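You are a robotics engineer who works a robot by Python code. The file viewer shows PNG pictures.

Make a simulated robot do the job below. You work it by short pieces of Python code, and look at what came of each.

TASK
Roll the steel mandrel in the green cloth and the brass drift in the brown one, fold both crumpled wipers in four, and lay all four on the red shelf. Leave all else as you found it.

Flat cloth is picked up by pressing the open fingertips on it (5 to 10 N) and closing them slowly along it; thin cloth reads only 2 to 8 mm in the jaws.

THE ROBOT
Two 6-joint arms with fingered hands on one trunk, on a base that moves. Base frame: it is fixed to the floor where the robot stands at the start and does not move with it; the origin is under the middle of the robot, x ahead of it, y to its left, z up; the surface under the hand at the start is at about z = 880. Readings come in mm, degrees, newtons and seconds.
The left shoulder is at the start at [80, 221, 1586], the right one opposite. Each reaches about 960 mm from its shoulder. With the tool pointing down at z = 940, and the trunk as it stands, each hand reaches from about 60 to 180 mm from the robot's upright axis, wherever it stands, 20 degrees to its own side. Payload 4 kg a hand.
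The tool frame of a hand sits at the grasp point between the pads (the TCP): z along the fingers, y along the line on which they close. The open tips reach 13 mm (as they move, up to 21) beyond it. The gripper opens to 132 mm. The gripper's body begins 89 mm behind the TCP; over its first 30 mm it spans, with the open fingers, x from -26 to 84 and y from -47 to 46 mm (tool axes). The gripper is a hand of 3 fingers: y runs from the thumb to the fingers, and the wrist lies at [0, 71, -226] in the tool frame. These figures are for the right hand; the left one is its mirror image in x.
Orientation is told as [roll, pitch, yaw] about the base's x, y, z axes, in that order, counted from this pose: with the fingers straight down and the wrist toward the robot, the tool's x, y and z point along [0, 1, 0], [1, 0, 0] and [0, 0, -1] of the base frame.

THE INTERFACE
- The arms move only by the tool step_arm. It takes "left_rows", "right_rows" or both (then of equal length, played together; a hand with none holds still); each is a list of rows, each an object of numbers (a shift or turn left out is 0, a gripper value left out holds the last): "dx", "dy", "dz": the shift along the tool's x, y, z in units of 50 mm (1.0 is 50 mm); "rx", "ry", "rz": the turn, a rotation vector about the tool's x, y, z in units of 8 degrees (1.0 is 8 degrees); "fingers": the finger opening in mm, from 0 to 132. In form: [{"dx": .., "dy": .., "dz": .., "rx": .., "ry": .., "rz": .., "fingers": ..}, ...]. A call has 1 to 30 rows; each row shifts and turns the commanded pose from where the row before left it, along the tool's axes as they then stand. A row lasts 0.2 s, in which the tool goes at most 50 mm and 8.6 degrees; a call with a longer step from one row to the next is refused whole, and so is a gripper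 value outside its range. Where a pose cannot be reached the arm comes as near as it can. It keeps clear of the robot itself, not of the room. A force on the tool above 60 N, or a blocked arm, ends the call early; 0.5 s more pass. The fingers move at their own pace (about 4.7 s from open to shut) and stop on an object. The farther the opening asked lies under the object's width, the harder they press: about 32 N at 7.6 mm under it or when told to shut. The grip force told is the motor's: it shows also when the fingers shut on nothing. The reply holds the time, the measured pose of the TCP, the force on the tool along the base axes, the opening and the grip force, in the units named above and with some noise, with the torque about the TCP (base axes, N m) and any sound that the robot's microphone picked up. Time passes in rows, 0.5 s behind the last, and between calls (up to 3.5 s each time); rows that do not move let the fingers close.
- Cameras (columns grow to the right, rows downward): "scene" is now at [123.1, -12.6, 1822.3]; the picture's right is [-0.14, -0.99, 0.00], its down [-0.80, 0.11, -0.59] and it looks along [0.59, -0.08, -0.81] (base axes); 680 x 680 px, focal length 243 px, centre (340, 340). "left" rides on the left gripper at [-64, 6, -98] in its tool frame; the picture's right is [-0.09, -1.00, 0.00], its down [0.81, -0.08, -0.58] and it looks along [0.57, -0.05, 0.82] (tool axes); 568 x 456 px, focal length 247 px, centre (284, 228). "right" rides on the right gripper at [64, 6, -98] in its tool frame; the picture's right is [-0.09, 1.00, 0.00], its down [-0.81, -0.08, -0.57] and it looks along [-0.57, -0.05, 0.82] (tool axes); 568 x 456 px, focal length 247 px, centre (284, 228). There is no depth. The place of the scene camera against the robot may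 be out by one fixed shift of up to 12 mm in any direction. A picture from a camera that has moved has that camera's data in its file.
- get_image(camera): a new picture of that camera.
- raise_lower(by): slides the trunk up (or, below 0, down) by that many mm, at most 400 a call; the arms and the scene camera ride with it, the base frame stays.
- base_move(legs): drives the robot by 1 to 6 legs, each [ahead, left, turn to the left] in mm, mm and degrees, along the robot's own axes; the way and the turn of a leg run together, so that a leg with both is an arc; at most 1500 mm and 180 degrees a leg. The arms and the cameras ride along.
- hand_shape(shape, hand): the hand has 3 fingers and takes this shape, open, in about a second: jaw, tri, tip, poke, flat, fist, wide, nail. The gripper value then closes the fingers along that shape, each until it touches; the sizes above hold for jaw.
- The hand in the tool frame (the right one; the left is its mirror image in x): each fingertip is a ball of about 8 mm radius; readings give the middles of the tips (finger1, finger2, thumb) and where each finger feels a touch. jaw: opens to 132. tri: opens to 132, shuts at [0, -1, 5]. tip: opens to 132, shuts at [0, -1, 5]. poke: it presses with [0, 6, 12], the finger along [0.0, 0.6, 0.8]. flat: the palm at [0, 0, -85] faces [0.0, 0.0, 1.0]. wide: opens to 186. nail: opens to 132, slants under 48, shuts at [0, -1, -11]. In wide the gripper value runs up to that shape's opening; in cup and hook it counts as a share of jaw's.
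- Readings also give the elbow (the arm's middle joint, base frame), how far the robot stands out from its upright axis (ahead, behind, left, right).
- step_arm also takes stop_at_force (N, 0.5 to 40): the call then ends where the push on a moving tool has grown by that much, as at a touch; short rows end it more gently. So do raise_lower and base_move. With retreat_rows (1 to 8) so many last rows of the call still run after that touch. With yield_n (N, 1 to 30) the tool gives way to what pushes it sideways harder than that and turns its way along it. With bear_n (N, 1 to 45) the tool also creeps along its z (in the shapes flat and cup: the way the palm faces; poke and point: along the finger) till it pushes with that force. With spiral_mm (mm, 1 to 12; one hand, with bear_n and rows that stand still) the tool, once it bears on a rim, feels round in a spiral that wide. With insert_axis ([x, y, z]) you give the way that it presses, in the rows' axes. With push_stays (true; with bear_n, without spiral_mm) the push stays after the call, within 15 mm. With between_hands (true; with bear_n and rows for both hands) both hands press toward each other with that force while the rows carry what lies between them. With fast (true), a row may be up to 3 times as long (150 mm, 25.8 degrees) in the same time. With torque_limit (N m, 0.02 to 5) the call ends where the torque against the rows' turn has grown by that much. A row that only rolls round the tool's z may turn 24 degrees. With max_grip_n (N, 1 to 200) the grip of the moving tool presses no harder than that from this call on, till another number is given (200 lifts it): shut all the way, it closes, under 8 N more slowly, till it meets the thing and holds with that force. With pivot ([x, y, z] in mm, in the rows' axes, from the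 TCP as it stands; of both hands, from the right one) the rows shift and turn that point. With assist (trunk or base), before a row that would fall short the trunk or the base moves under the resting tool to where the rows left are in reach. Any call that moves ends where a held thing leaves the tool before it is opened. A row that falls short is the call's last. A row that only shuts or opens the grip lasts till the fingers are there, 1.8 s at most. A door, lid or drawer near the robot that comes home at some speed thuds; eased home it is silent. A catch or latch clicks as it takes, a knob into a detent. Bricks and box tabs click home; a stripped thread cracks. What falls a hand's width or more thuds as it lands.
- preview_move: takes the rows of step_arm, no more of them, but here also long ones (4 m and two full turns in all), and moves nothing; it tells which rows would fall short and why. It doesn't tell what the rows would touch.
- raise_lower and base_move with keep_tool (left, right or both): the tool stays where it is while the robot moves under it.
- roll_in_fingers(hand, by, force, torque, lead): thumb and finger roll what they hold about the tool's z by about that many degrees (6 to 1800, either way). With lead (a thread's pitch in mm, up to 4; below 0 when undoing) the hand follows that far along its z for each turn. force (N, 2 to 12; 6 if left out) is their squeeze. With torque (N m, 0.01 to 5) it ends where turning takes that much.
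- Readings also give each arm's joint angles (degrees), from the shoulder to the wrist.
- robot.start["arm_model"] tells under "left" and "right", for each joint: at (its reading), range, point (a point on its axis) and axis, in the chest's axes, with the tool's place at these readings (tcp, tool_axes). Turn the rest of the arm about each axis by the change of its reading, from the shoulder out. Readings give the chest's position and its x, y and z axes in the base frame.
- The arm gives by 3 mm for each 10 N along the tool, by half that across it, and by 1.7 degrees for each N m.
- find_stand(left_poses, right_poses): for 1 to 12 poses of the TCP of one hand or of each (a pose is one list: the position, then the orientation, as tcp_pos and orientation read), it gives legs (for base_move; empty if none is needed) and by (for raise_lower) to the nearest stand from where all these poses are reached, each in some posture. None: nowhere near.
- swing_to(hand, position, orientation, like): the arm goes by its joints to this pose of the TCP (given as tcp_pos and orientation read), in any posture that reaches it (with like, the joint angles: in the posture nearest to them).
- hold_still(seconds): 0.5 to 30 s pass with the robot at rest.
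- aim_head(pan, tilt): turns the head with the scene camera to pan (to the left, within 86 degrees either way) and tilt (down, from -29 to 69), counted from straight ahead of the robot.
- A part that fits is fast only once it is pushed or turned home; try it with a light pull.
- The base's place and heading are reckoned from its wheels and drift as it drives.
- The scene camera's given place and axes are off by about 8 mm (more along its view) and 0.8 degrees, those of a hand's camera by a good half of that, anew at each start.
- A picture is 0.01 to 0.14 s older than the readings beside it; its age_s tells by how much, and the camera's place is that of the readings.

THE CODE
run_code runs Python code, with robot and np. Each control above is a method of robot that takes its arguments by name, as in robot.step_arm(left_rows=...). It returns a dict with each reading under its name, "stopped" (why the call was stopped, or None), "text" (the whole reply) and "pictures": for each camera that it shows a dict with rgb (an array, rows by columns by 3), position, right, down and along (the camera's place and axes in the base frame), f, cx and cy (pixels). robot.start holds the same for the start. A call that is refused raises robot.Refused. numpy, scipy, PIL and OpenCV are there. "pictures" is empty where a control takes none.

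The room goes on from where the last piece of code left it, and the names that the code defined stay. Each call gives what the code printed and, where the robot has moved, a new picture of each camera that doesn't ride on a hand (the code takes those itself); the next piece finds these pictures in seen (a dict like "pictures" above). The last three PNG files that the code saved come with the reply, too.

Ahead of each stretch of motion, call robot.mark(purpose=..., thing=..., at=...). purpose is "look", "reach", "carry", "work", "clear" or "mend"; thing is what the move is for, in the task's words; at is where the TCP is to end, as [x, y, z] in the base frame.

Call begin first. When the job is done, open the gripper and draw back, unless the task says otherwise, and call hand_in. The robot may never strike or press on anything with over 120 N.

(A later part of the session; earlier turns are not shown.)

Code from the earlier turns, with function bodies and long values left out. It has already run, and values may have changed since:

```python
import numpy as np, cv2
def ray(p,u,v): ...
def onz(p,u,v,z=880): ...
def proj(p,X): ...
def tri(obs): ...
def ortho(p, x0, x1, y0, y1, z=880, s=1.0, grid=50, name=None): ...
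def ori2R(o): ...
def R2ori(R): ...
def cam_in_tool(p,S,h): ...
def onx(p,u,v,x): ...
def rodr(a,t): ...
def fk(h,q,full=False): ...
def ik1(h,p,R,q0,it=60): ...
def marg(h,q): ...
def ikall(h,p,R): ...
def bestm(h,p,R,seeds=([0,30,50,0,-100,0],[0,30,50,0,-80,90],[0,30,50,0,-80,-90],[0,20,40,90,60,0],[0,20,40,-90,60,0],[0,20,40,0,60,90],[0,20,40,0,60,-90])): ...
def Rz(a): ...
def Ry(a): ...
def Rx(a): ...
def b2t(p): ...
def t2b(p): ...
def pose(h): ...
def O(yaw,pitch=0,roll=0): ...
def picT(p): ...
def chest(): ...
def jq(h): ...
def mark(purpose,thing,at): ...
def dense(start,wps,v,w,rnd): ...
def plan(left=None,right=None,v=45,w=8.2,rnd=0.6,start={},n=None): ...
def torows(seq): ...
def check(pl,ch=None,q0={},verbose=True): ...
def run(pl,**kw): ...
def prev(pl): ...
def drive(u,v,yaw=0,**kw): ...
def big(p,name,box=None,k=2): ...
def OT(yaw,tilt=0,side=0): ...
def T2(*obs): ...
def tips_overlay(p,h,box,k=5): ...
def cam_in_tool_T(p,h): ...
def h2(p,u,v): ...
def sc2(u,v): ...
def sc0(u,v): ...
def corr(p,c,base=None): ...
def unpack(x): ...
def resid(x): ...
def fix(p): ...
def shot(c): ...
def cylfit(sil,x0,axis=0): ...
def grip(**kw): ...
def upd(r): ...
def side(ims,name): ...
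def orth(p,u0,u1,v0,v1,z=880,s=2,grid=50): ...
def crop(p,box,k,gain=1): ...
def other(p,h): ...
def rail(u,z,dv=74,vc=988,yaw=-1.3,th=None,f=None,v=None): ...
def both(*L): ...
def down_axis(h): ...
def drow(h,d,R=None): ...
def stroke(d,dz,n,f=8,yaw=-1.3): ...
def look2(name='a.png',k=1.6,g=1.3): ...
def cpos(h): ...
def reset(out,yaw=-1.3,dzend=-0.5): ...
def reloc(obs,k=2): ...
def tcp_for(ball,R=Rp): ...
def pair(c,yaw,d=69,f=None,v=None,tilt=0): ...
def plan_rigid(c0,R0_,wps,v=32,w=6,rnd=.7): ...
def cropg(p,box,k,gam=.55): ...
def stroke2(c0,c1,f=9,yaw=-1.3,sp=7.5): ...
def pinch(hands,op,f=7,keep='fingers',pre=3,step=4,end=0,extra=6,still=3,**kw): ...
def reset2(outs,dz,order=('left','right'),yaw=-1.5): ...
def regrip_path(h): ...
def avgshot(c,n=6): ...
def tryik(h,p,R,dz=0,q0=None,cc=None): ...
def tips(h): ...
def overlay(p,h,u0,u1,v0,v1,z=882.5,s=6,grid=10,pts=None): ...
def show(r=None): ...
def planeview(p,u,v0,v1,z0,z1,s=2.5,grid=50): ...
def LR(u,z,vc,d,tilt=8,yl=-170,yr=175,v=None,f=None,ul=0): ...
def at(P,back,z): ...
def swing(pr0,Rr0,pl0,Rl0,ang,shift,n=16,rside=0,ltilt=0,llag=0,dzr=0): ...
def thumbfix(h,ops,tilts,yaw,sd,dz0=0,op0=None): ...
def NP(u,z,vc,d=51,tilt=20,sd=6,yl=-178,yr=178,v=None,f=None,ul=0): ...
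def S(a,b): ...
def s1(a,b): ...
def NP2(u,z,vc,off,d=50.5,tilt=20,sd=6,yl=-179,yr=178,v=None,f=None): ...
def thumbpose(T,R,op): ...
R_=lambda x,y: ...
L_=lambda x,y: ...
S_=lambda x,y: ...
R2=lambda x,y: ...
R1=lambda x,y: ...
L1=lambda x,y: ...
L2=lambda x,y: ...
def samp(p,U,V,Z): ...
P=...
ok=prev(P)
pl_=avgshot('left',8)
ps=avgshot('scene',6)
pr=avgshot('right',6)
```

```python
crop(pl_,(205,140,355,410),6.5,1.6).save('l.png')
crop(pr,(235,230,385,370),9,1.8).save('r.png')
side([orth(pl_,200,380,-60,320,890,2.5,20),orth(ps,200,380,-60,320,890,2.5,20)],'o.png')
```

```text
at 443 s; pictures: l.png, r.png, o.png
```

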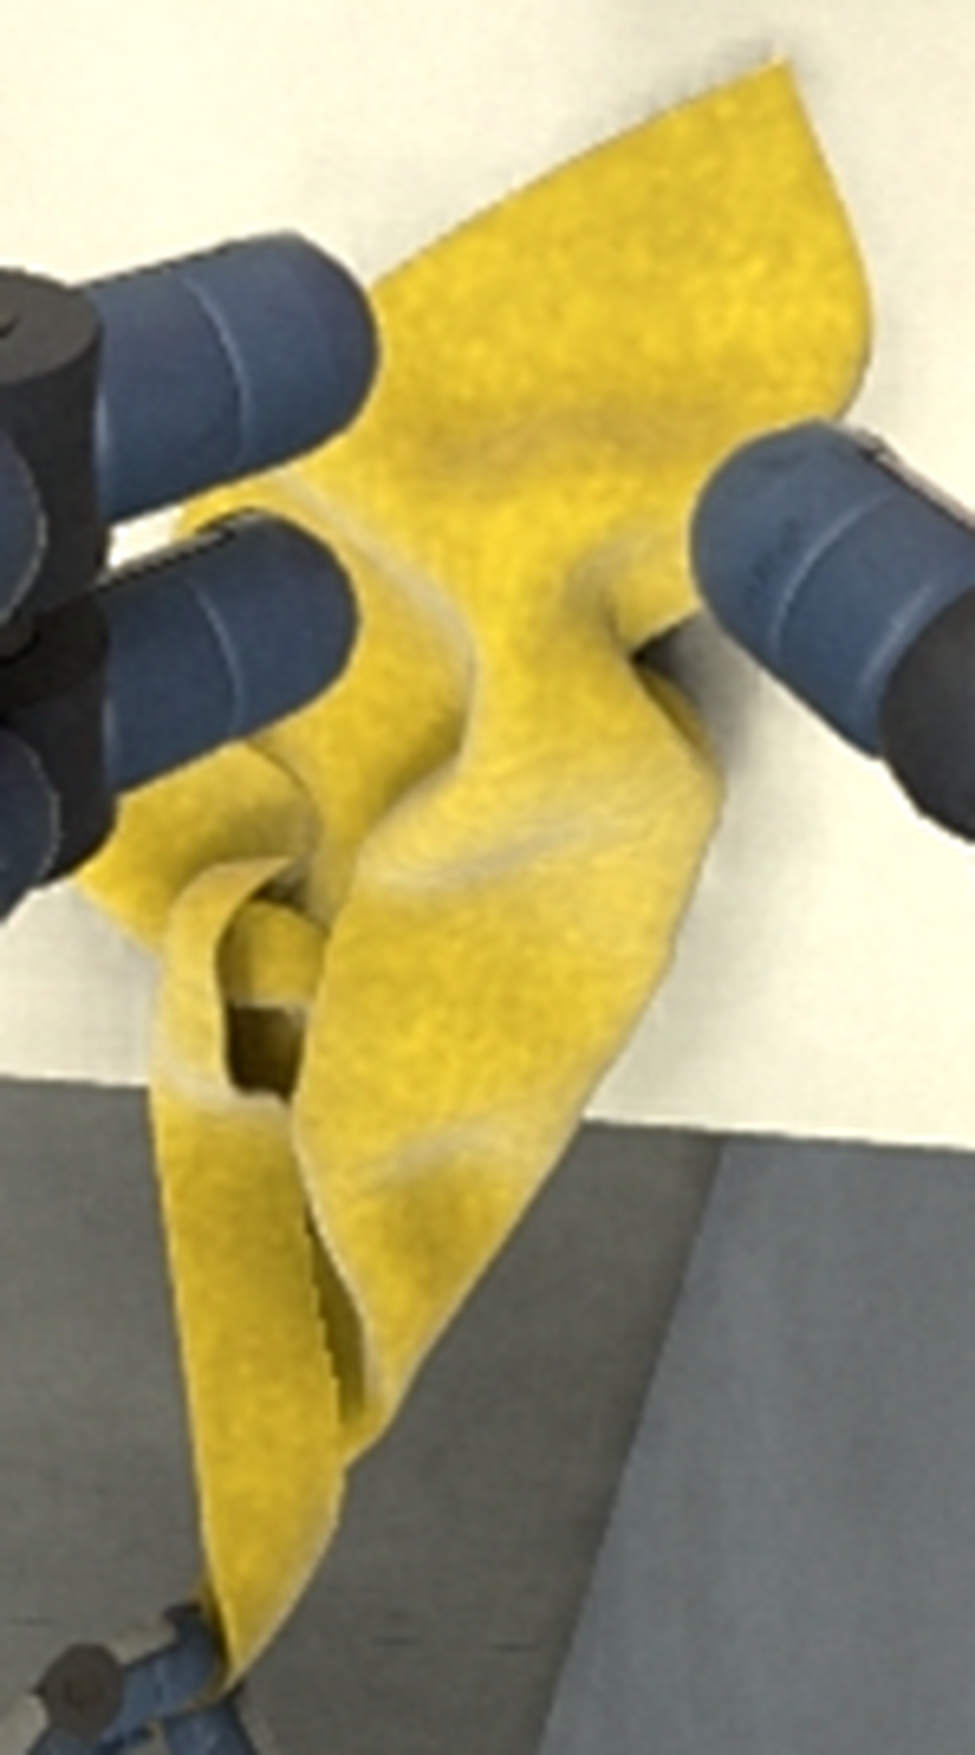

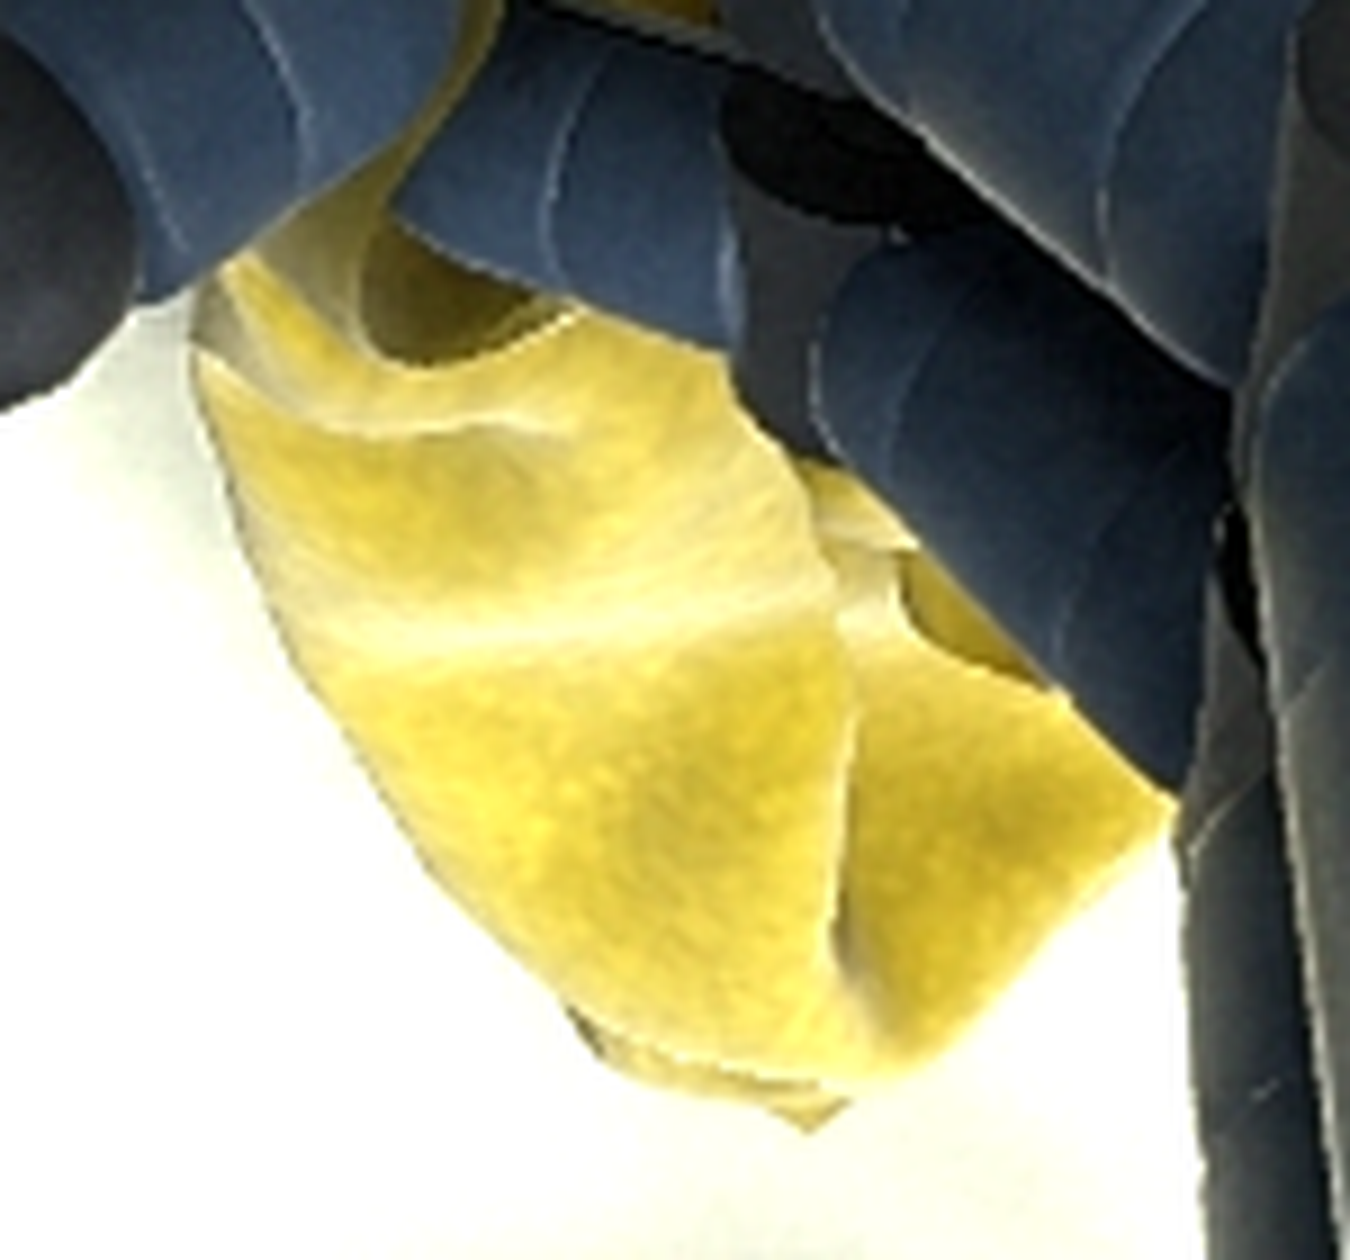

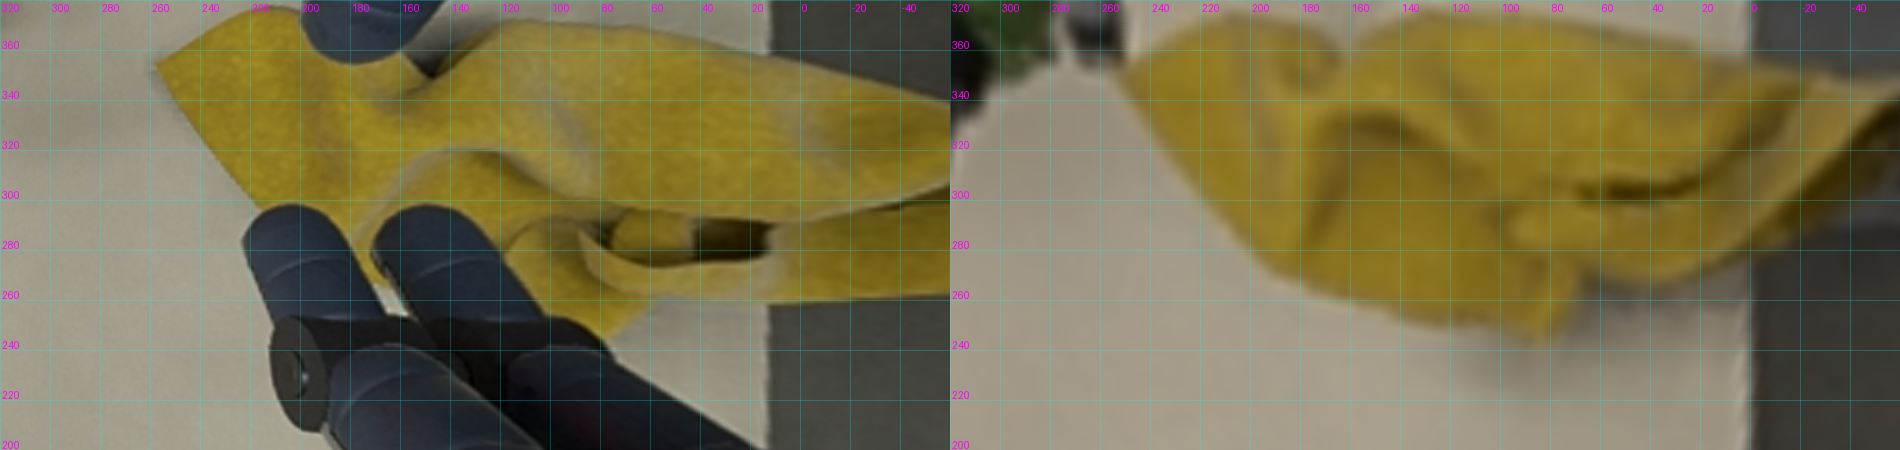

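```python
for q in [(785,60),(600,152),(400,268),(830,160),(870,290)]: print(q,np.round(onz(pl_,205+q[0]/6.5,140+q[1]/6.5,883),1),np.round(onz(pl_,205+q[0]/6.5,140+q[1]/6.5,892),1))
pA=pl_
mark('reach','yellow wiper',[342,232,925])
P=plan(left=[([342,234,1012],OT(180+36),23)],v=20)
check(P);print(tryik('left',[342,230,893],OT(216),dz=-90),tryik('right',*pose('right'),dz=-90))
run(P)
r=robot.raise_lower(by=-90,keep_tool='right');show(r)
pl_=avgshot('left',8)
big(pl_,'l.png',None,2.4)
overlay(pl_,'left',290,390,180,280,z=884,s=8).save('o.png')
```

```text
(785, 60) [355.3 256.  883. ] [353.5 258.5 892. ]
(600, 152) [329.8 238.8 883. ] [328.9 242.  892. ]
(400, 268) [300.4 216.1 883. ] [300.6 220.1 892. ]
(830, 160) [365.5 241.6 883. ] [363.3 244.7 892. ]
(870, 290) [376.8 220.9 883. ] [374.2 224.7 892. ]
left rows 8 err 0.0 margin 16.9 jump 9 qend [ -25   26   65  -36  -73 -112] wrist [ 285.  192. 1233.]
(array([ -25,   27,   58,  -38,  -69, -108]), np.float64(0.0), np.float64(45.8)) (array([   2,    7,  102,  -11,  -67, -164]), np.float64(0.0), np.float64(8.2))
t 444.9 stopped: None
left [ 342.2  233.3 1012. ] [  -0.1   -0.1 -144.1] open 23.1 grip 0.0 F [0.5, -0.9, 0.5] q [ -25   25   67  -36  -75 -113]
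right [283.3 -56.1 985.3] [ -1.1   2.9 161.1] open 10.3 grip 31.7 F [-0.3, 0.3, 0.0] q [   2    5   90  -12  -54 -161]
chest [-280.3  214.7 1585.5] -1.7
t 446.9 stopped: None
left [342.3 233.4 922.7] [  -0.1   -0.1 -144.1] open 23.1 grip 0.0 F [0.3, -0.2, 1.1] q [ -25   25   67  -36  -75 -113]
right [283.6 -56.1 985.5] [ -1.1   2.9 161.1] open 10.3 grip 31.9 F [-0.2, -0.1, 0.6] q [   2    6  104  -10  -68 -164]
chest [-280.3  214.7 1495.4] -1.7
at 447 s; pictures: scene, l.png, o.png
```

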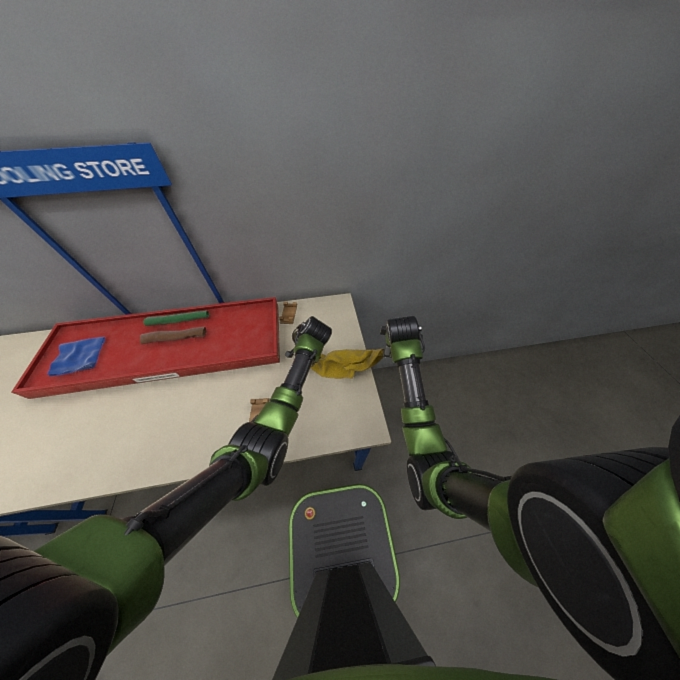

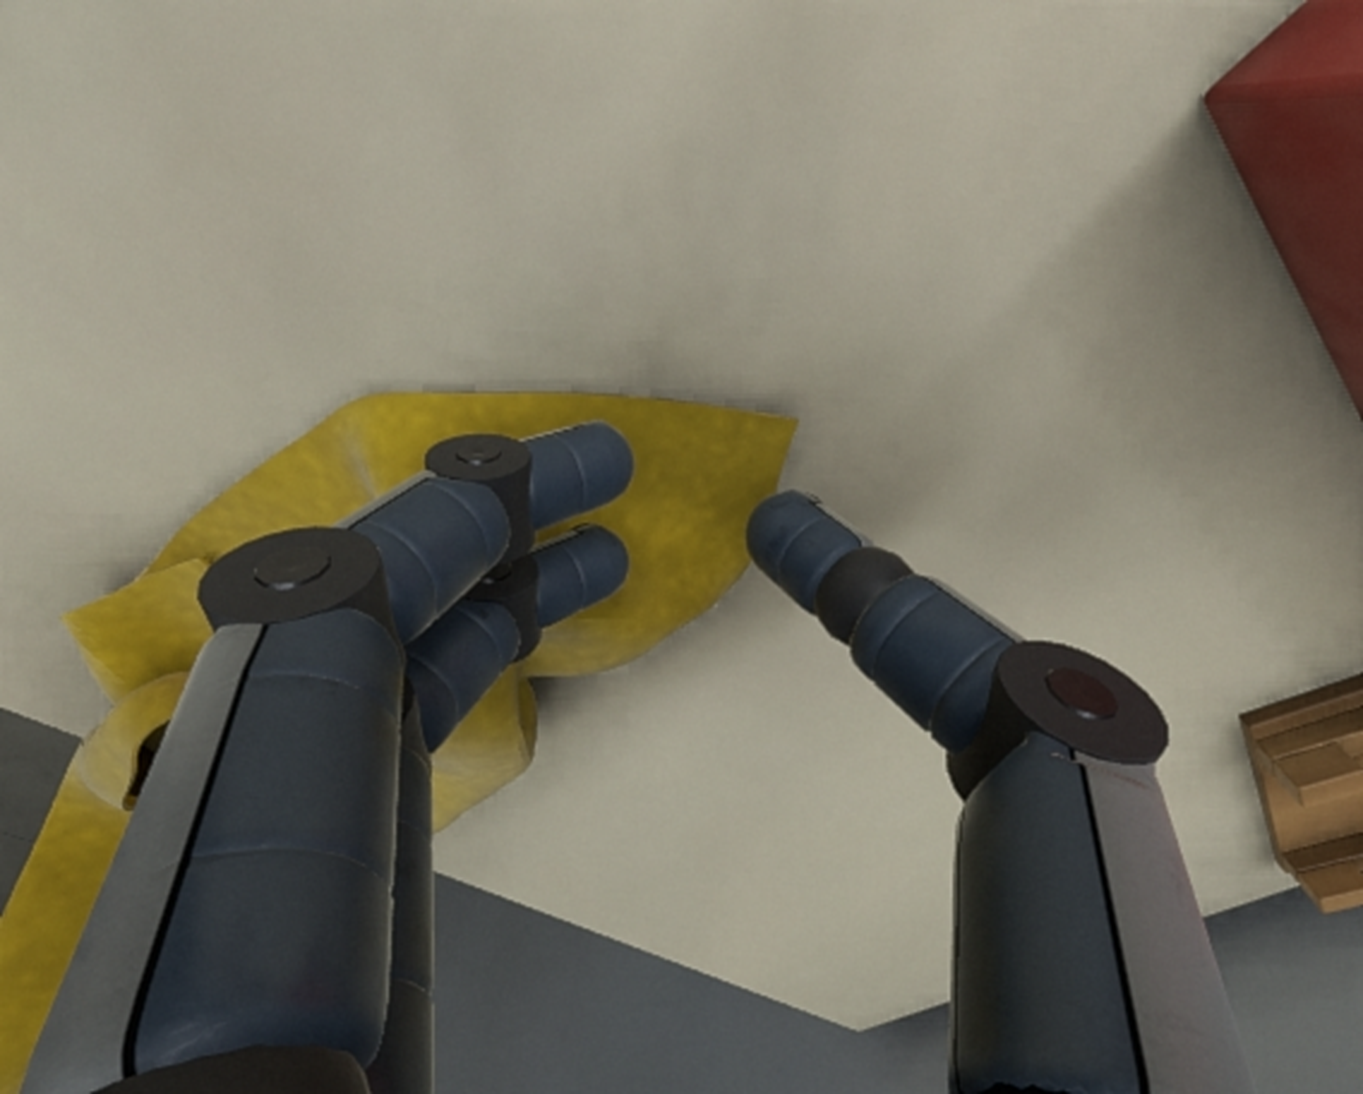

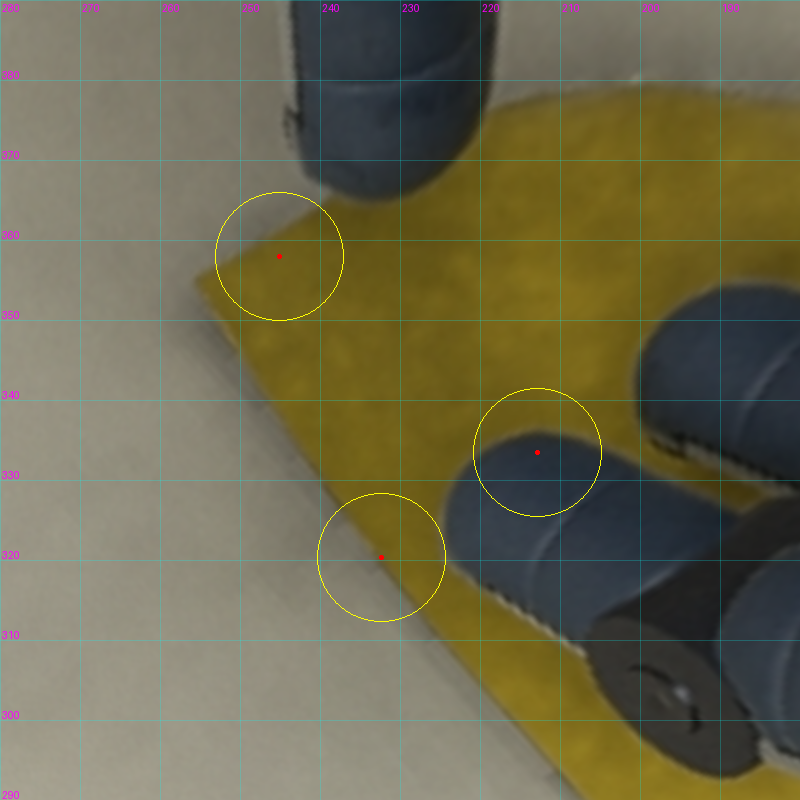

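```python
ps=avgshot('scene',10)
crop(pl_,(0,200,130,370),10,1.6).save('l.png')
crop(ps,(310,340,380,390),20,1.5).save('s.png')
for o in ([(pl_,63/2.4,615/2.4),(pA,205+76/6.5,140+880/6.5)],[(pl_,205/2.4,560/2.4),(pA,205+250/6.5,140+742/6.5)],[(pl_,797/2.4,419/2.4),(pA,205+788/6.5,140+60/6.5)]):
    X,res=tri(o);print(np.round(X,1),res)
```

```text
[243.2  82.2 893.4] [array([3.2, 2.6]), array([-1.7, -0.7])]
[273.5 134.2 902.1] [array([ 8.7, 11.7]), array([-5.9, -3.8])]
[356.6 254.8 879. ] [array([ 0.1, -0.2]), array([0. , 0.1])]
at 447 s; pictures: l.png, s.png
```

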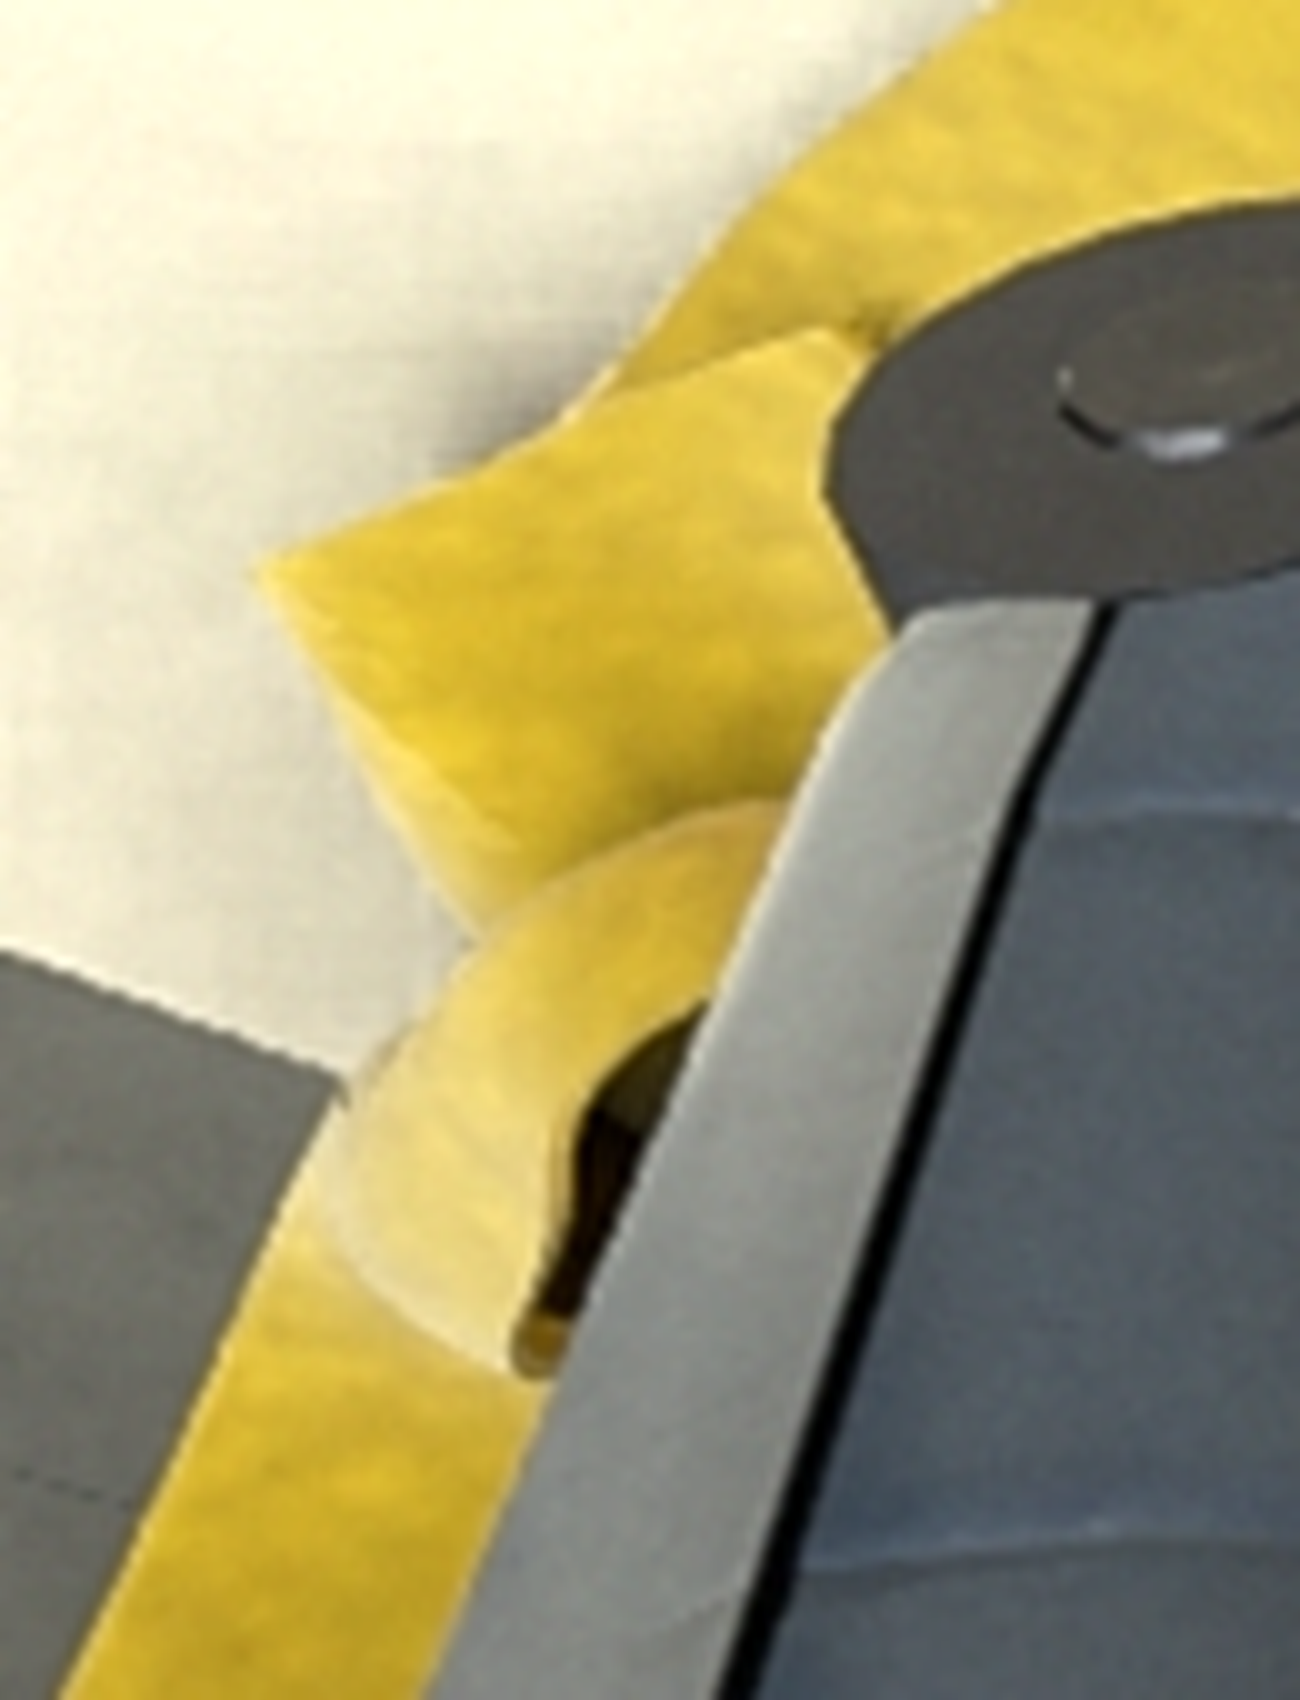

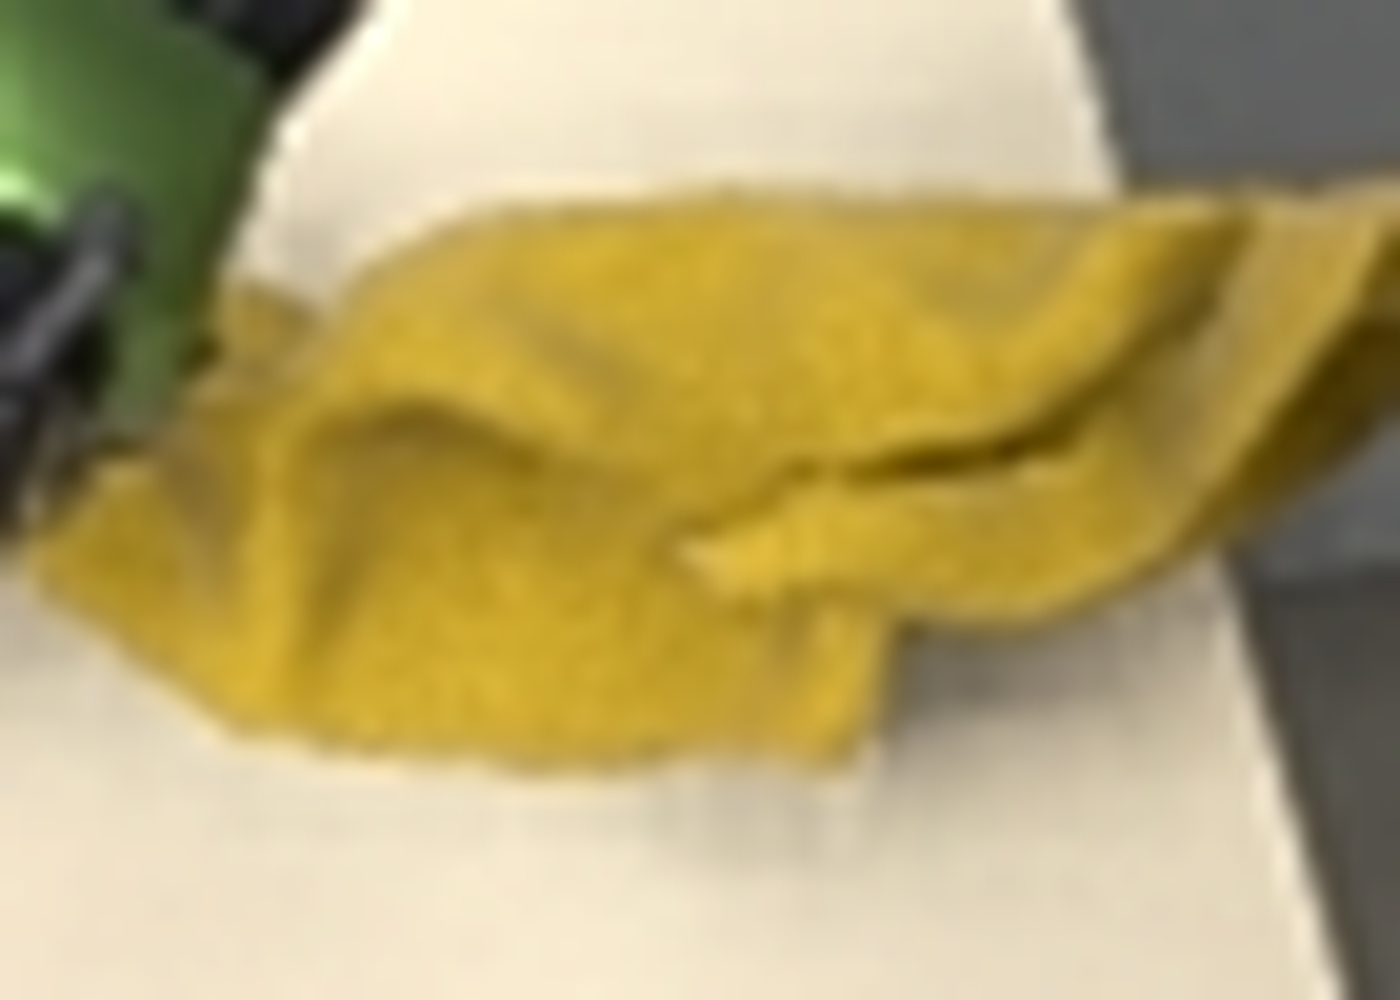

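```python
mark('reach','yellow wiper',[343.5,229,899])
P=plan(left=[([343.5,229,906],OT(216.5),23),([343.5,229,899],OT(216.5),23,8)],v=14);run(P)
a=overlay(avgshot('left',4),'left',290,390,180,280,z=882,s=8)
mark('work','yellow wiper',[335,223,894])
pinch(['left'],23,pre=4)
pl_=avgshot('left',6)
side([a,crop(pl_,(200,130,380,290),5,1.5)],'o.png')
```

```text
t 448.5 stopped: None
left [343.3 229.6 898.5] [   0.2    0.2 -143.6] open 23.1 grip 0.1 F [0.6, -1.0, 0.3] q [ -25   26   62  -38  -72 -109]
right [283.6 -56.  985.1] [ -1.1   2.9 161.1] open 10.3 grip 31.9 F [0.2, -0.3, 0.5] q [   2    6  104  -10  -68 -164]
chest [-280.3  214.7 1495.4] -1.7
t 451.5 stopped: None
left [331.6 218.8 891.4] [   0.3    0.3 -143.5] open 9.6 grip 32.4 F [2.7, 0.9, 7.8] q [ -27   25   62  -38  -72 -107]
right [283.3 -55.5 985.3] [ -1.1   2.9 161.1] open 10.3 grip 31.9 F [0.5, -0.5, 0.3] q [   2    6  104  -10  -68 -164]
chest [-281.1  214.8 1495.4] -1.7
left tips [[-12.2, 5.6, 1.5], [12.5, 5.8, 1.5], [0.0, -4.1, -0.9]] touch None
at 452 s; pictures: scene, o.png
```

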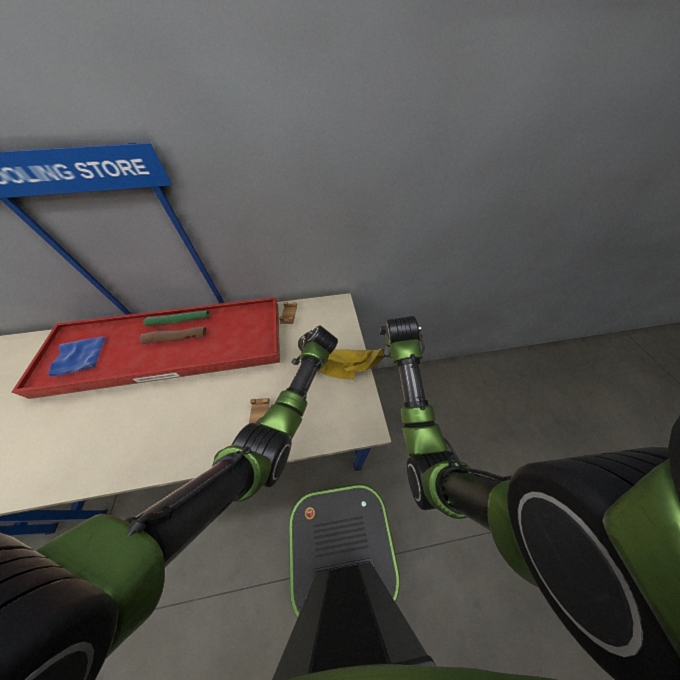

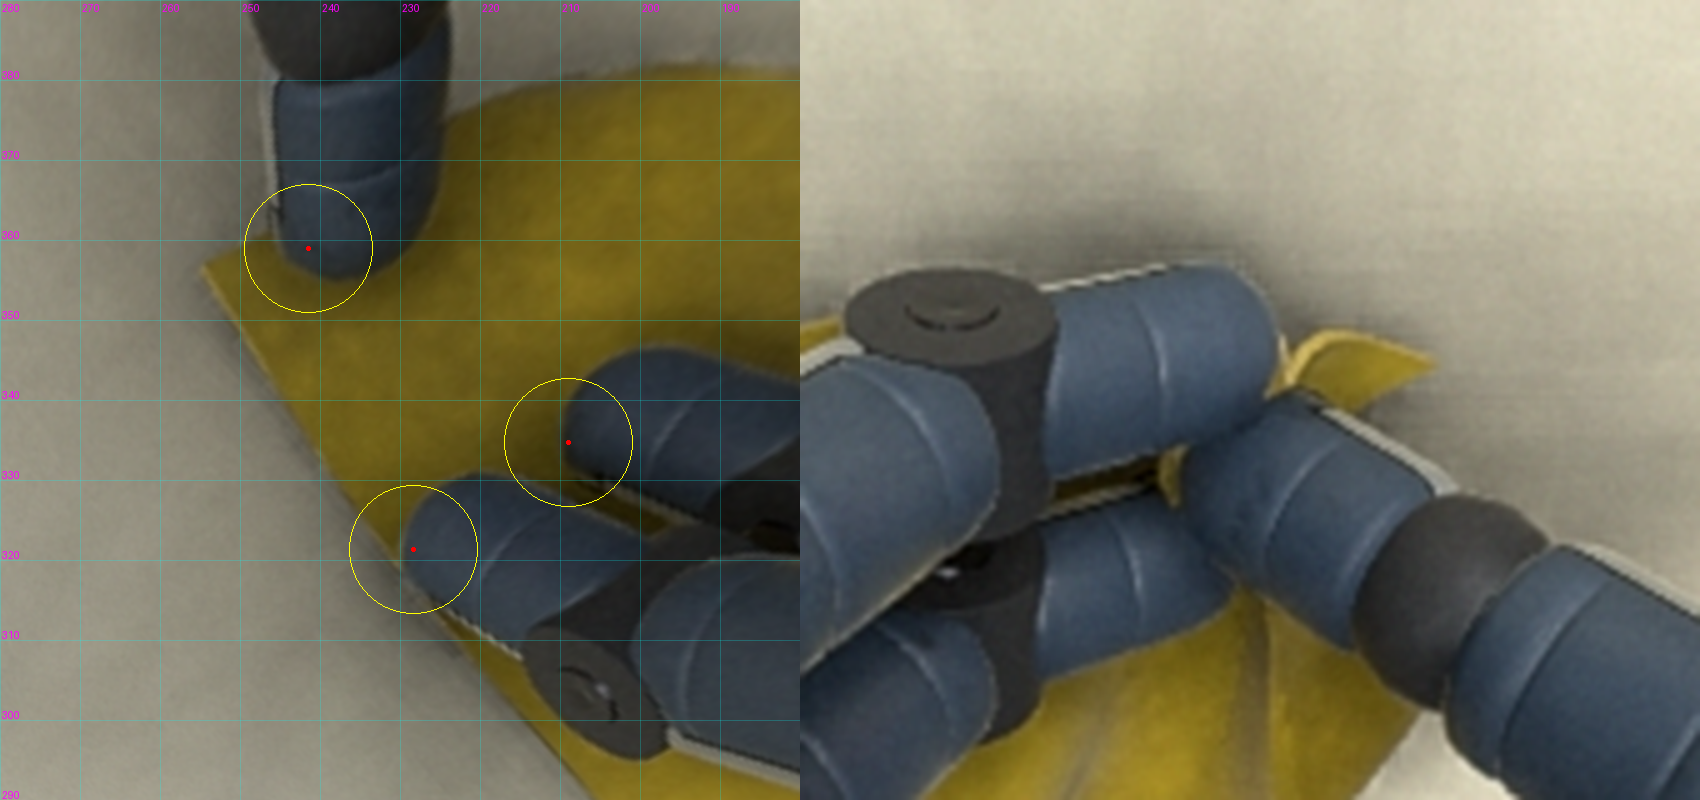

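```python
mark('work','yellow wiper',[460,195,1115])
r=robot.raise_lower(by=90);show(r)
P=plan(left=[([370,240,1050],OT(200,3),None),([460,195,1115],OT(182,6),None)],right=[([265,-62,1090],OT(152,6),None),([232,-48,1115],OT(140,8),None)],v=20)
check(P);print([round(np.linalg.norm(a[0]-b[0])) for a,b in zip(P['left'],P['right'])])
run(P)
pl_=avgshot('left',6);ps=avgshot('scene',6);pr=avgshot('right',6)
big(pl_,'l.png',None,2.4);big(pr,'r.png',None,2.4);crop(ps,(270,290,430,420),8,1.3).save('s.png')
```

```text
t 453.1 stopped: None
left [329.7 218.7 977.3] [   0.2    0.2 -143.6] open 7.2 grip 32.4 F [0.7, -0.7, -0.4] q [ -27   25   62  -38  -72 -107]
right [ 283.5  -55.4 1074.6] [ -1.1   2.9 161.1] open 10.3 grip 32.4 F [-0.5, 0.2, -1.0] q [   2    6  104  -10  -68 -164]
chest [-280.7  214.8 1585.2] -1.7
left rows 14 err 0.0 margin 22.7 jump 5 qend [ -21   40   57  -21  -56 -149] wrist [ 366.  192. 1327.]
right rows 14 err 0.0 margin 8.3 jump 3 qend [  -3    0  116  -26  -77 -140] wrist [ 147.   -3. 1326.]
arm gap 227
[295, 295, 295, 298, 304, 311, 317, 319, 320, 321, 323, 327, 331, 333, 333]
t 456.3 stopped: None
left [ 460.9  195.2 1115.5] [   0.2    5.8 -177.8] open 6.6 grip 32.5 F [0.1, -0.6, 0.1] q [ -22   39   60  -21  -58 -150]
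right [ 232.5  -48.4 1115.7] [ -5.    6.1 139.8] open 10.1 grip 31.9 F [0.3, -0.2, -0.3] q [  -3   -1  118  -26  -78 -141]
chest [-279.8  214.7 1585. ] -1.7
at 458 s; pictures: scene, l.png, r.png, s.png
```

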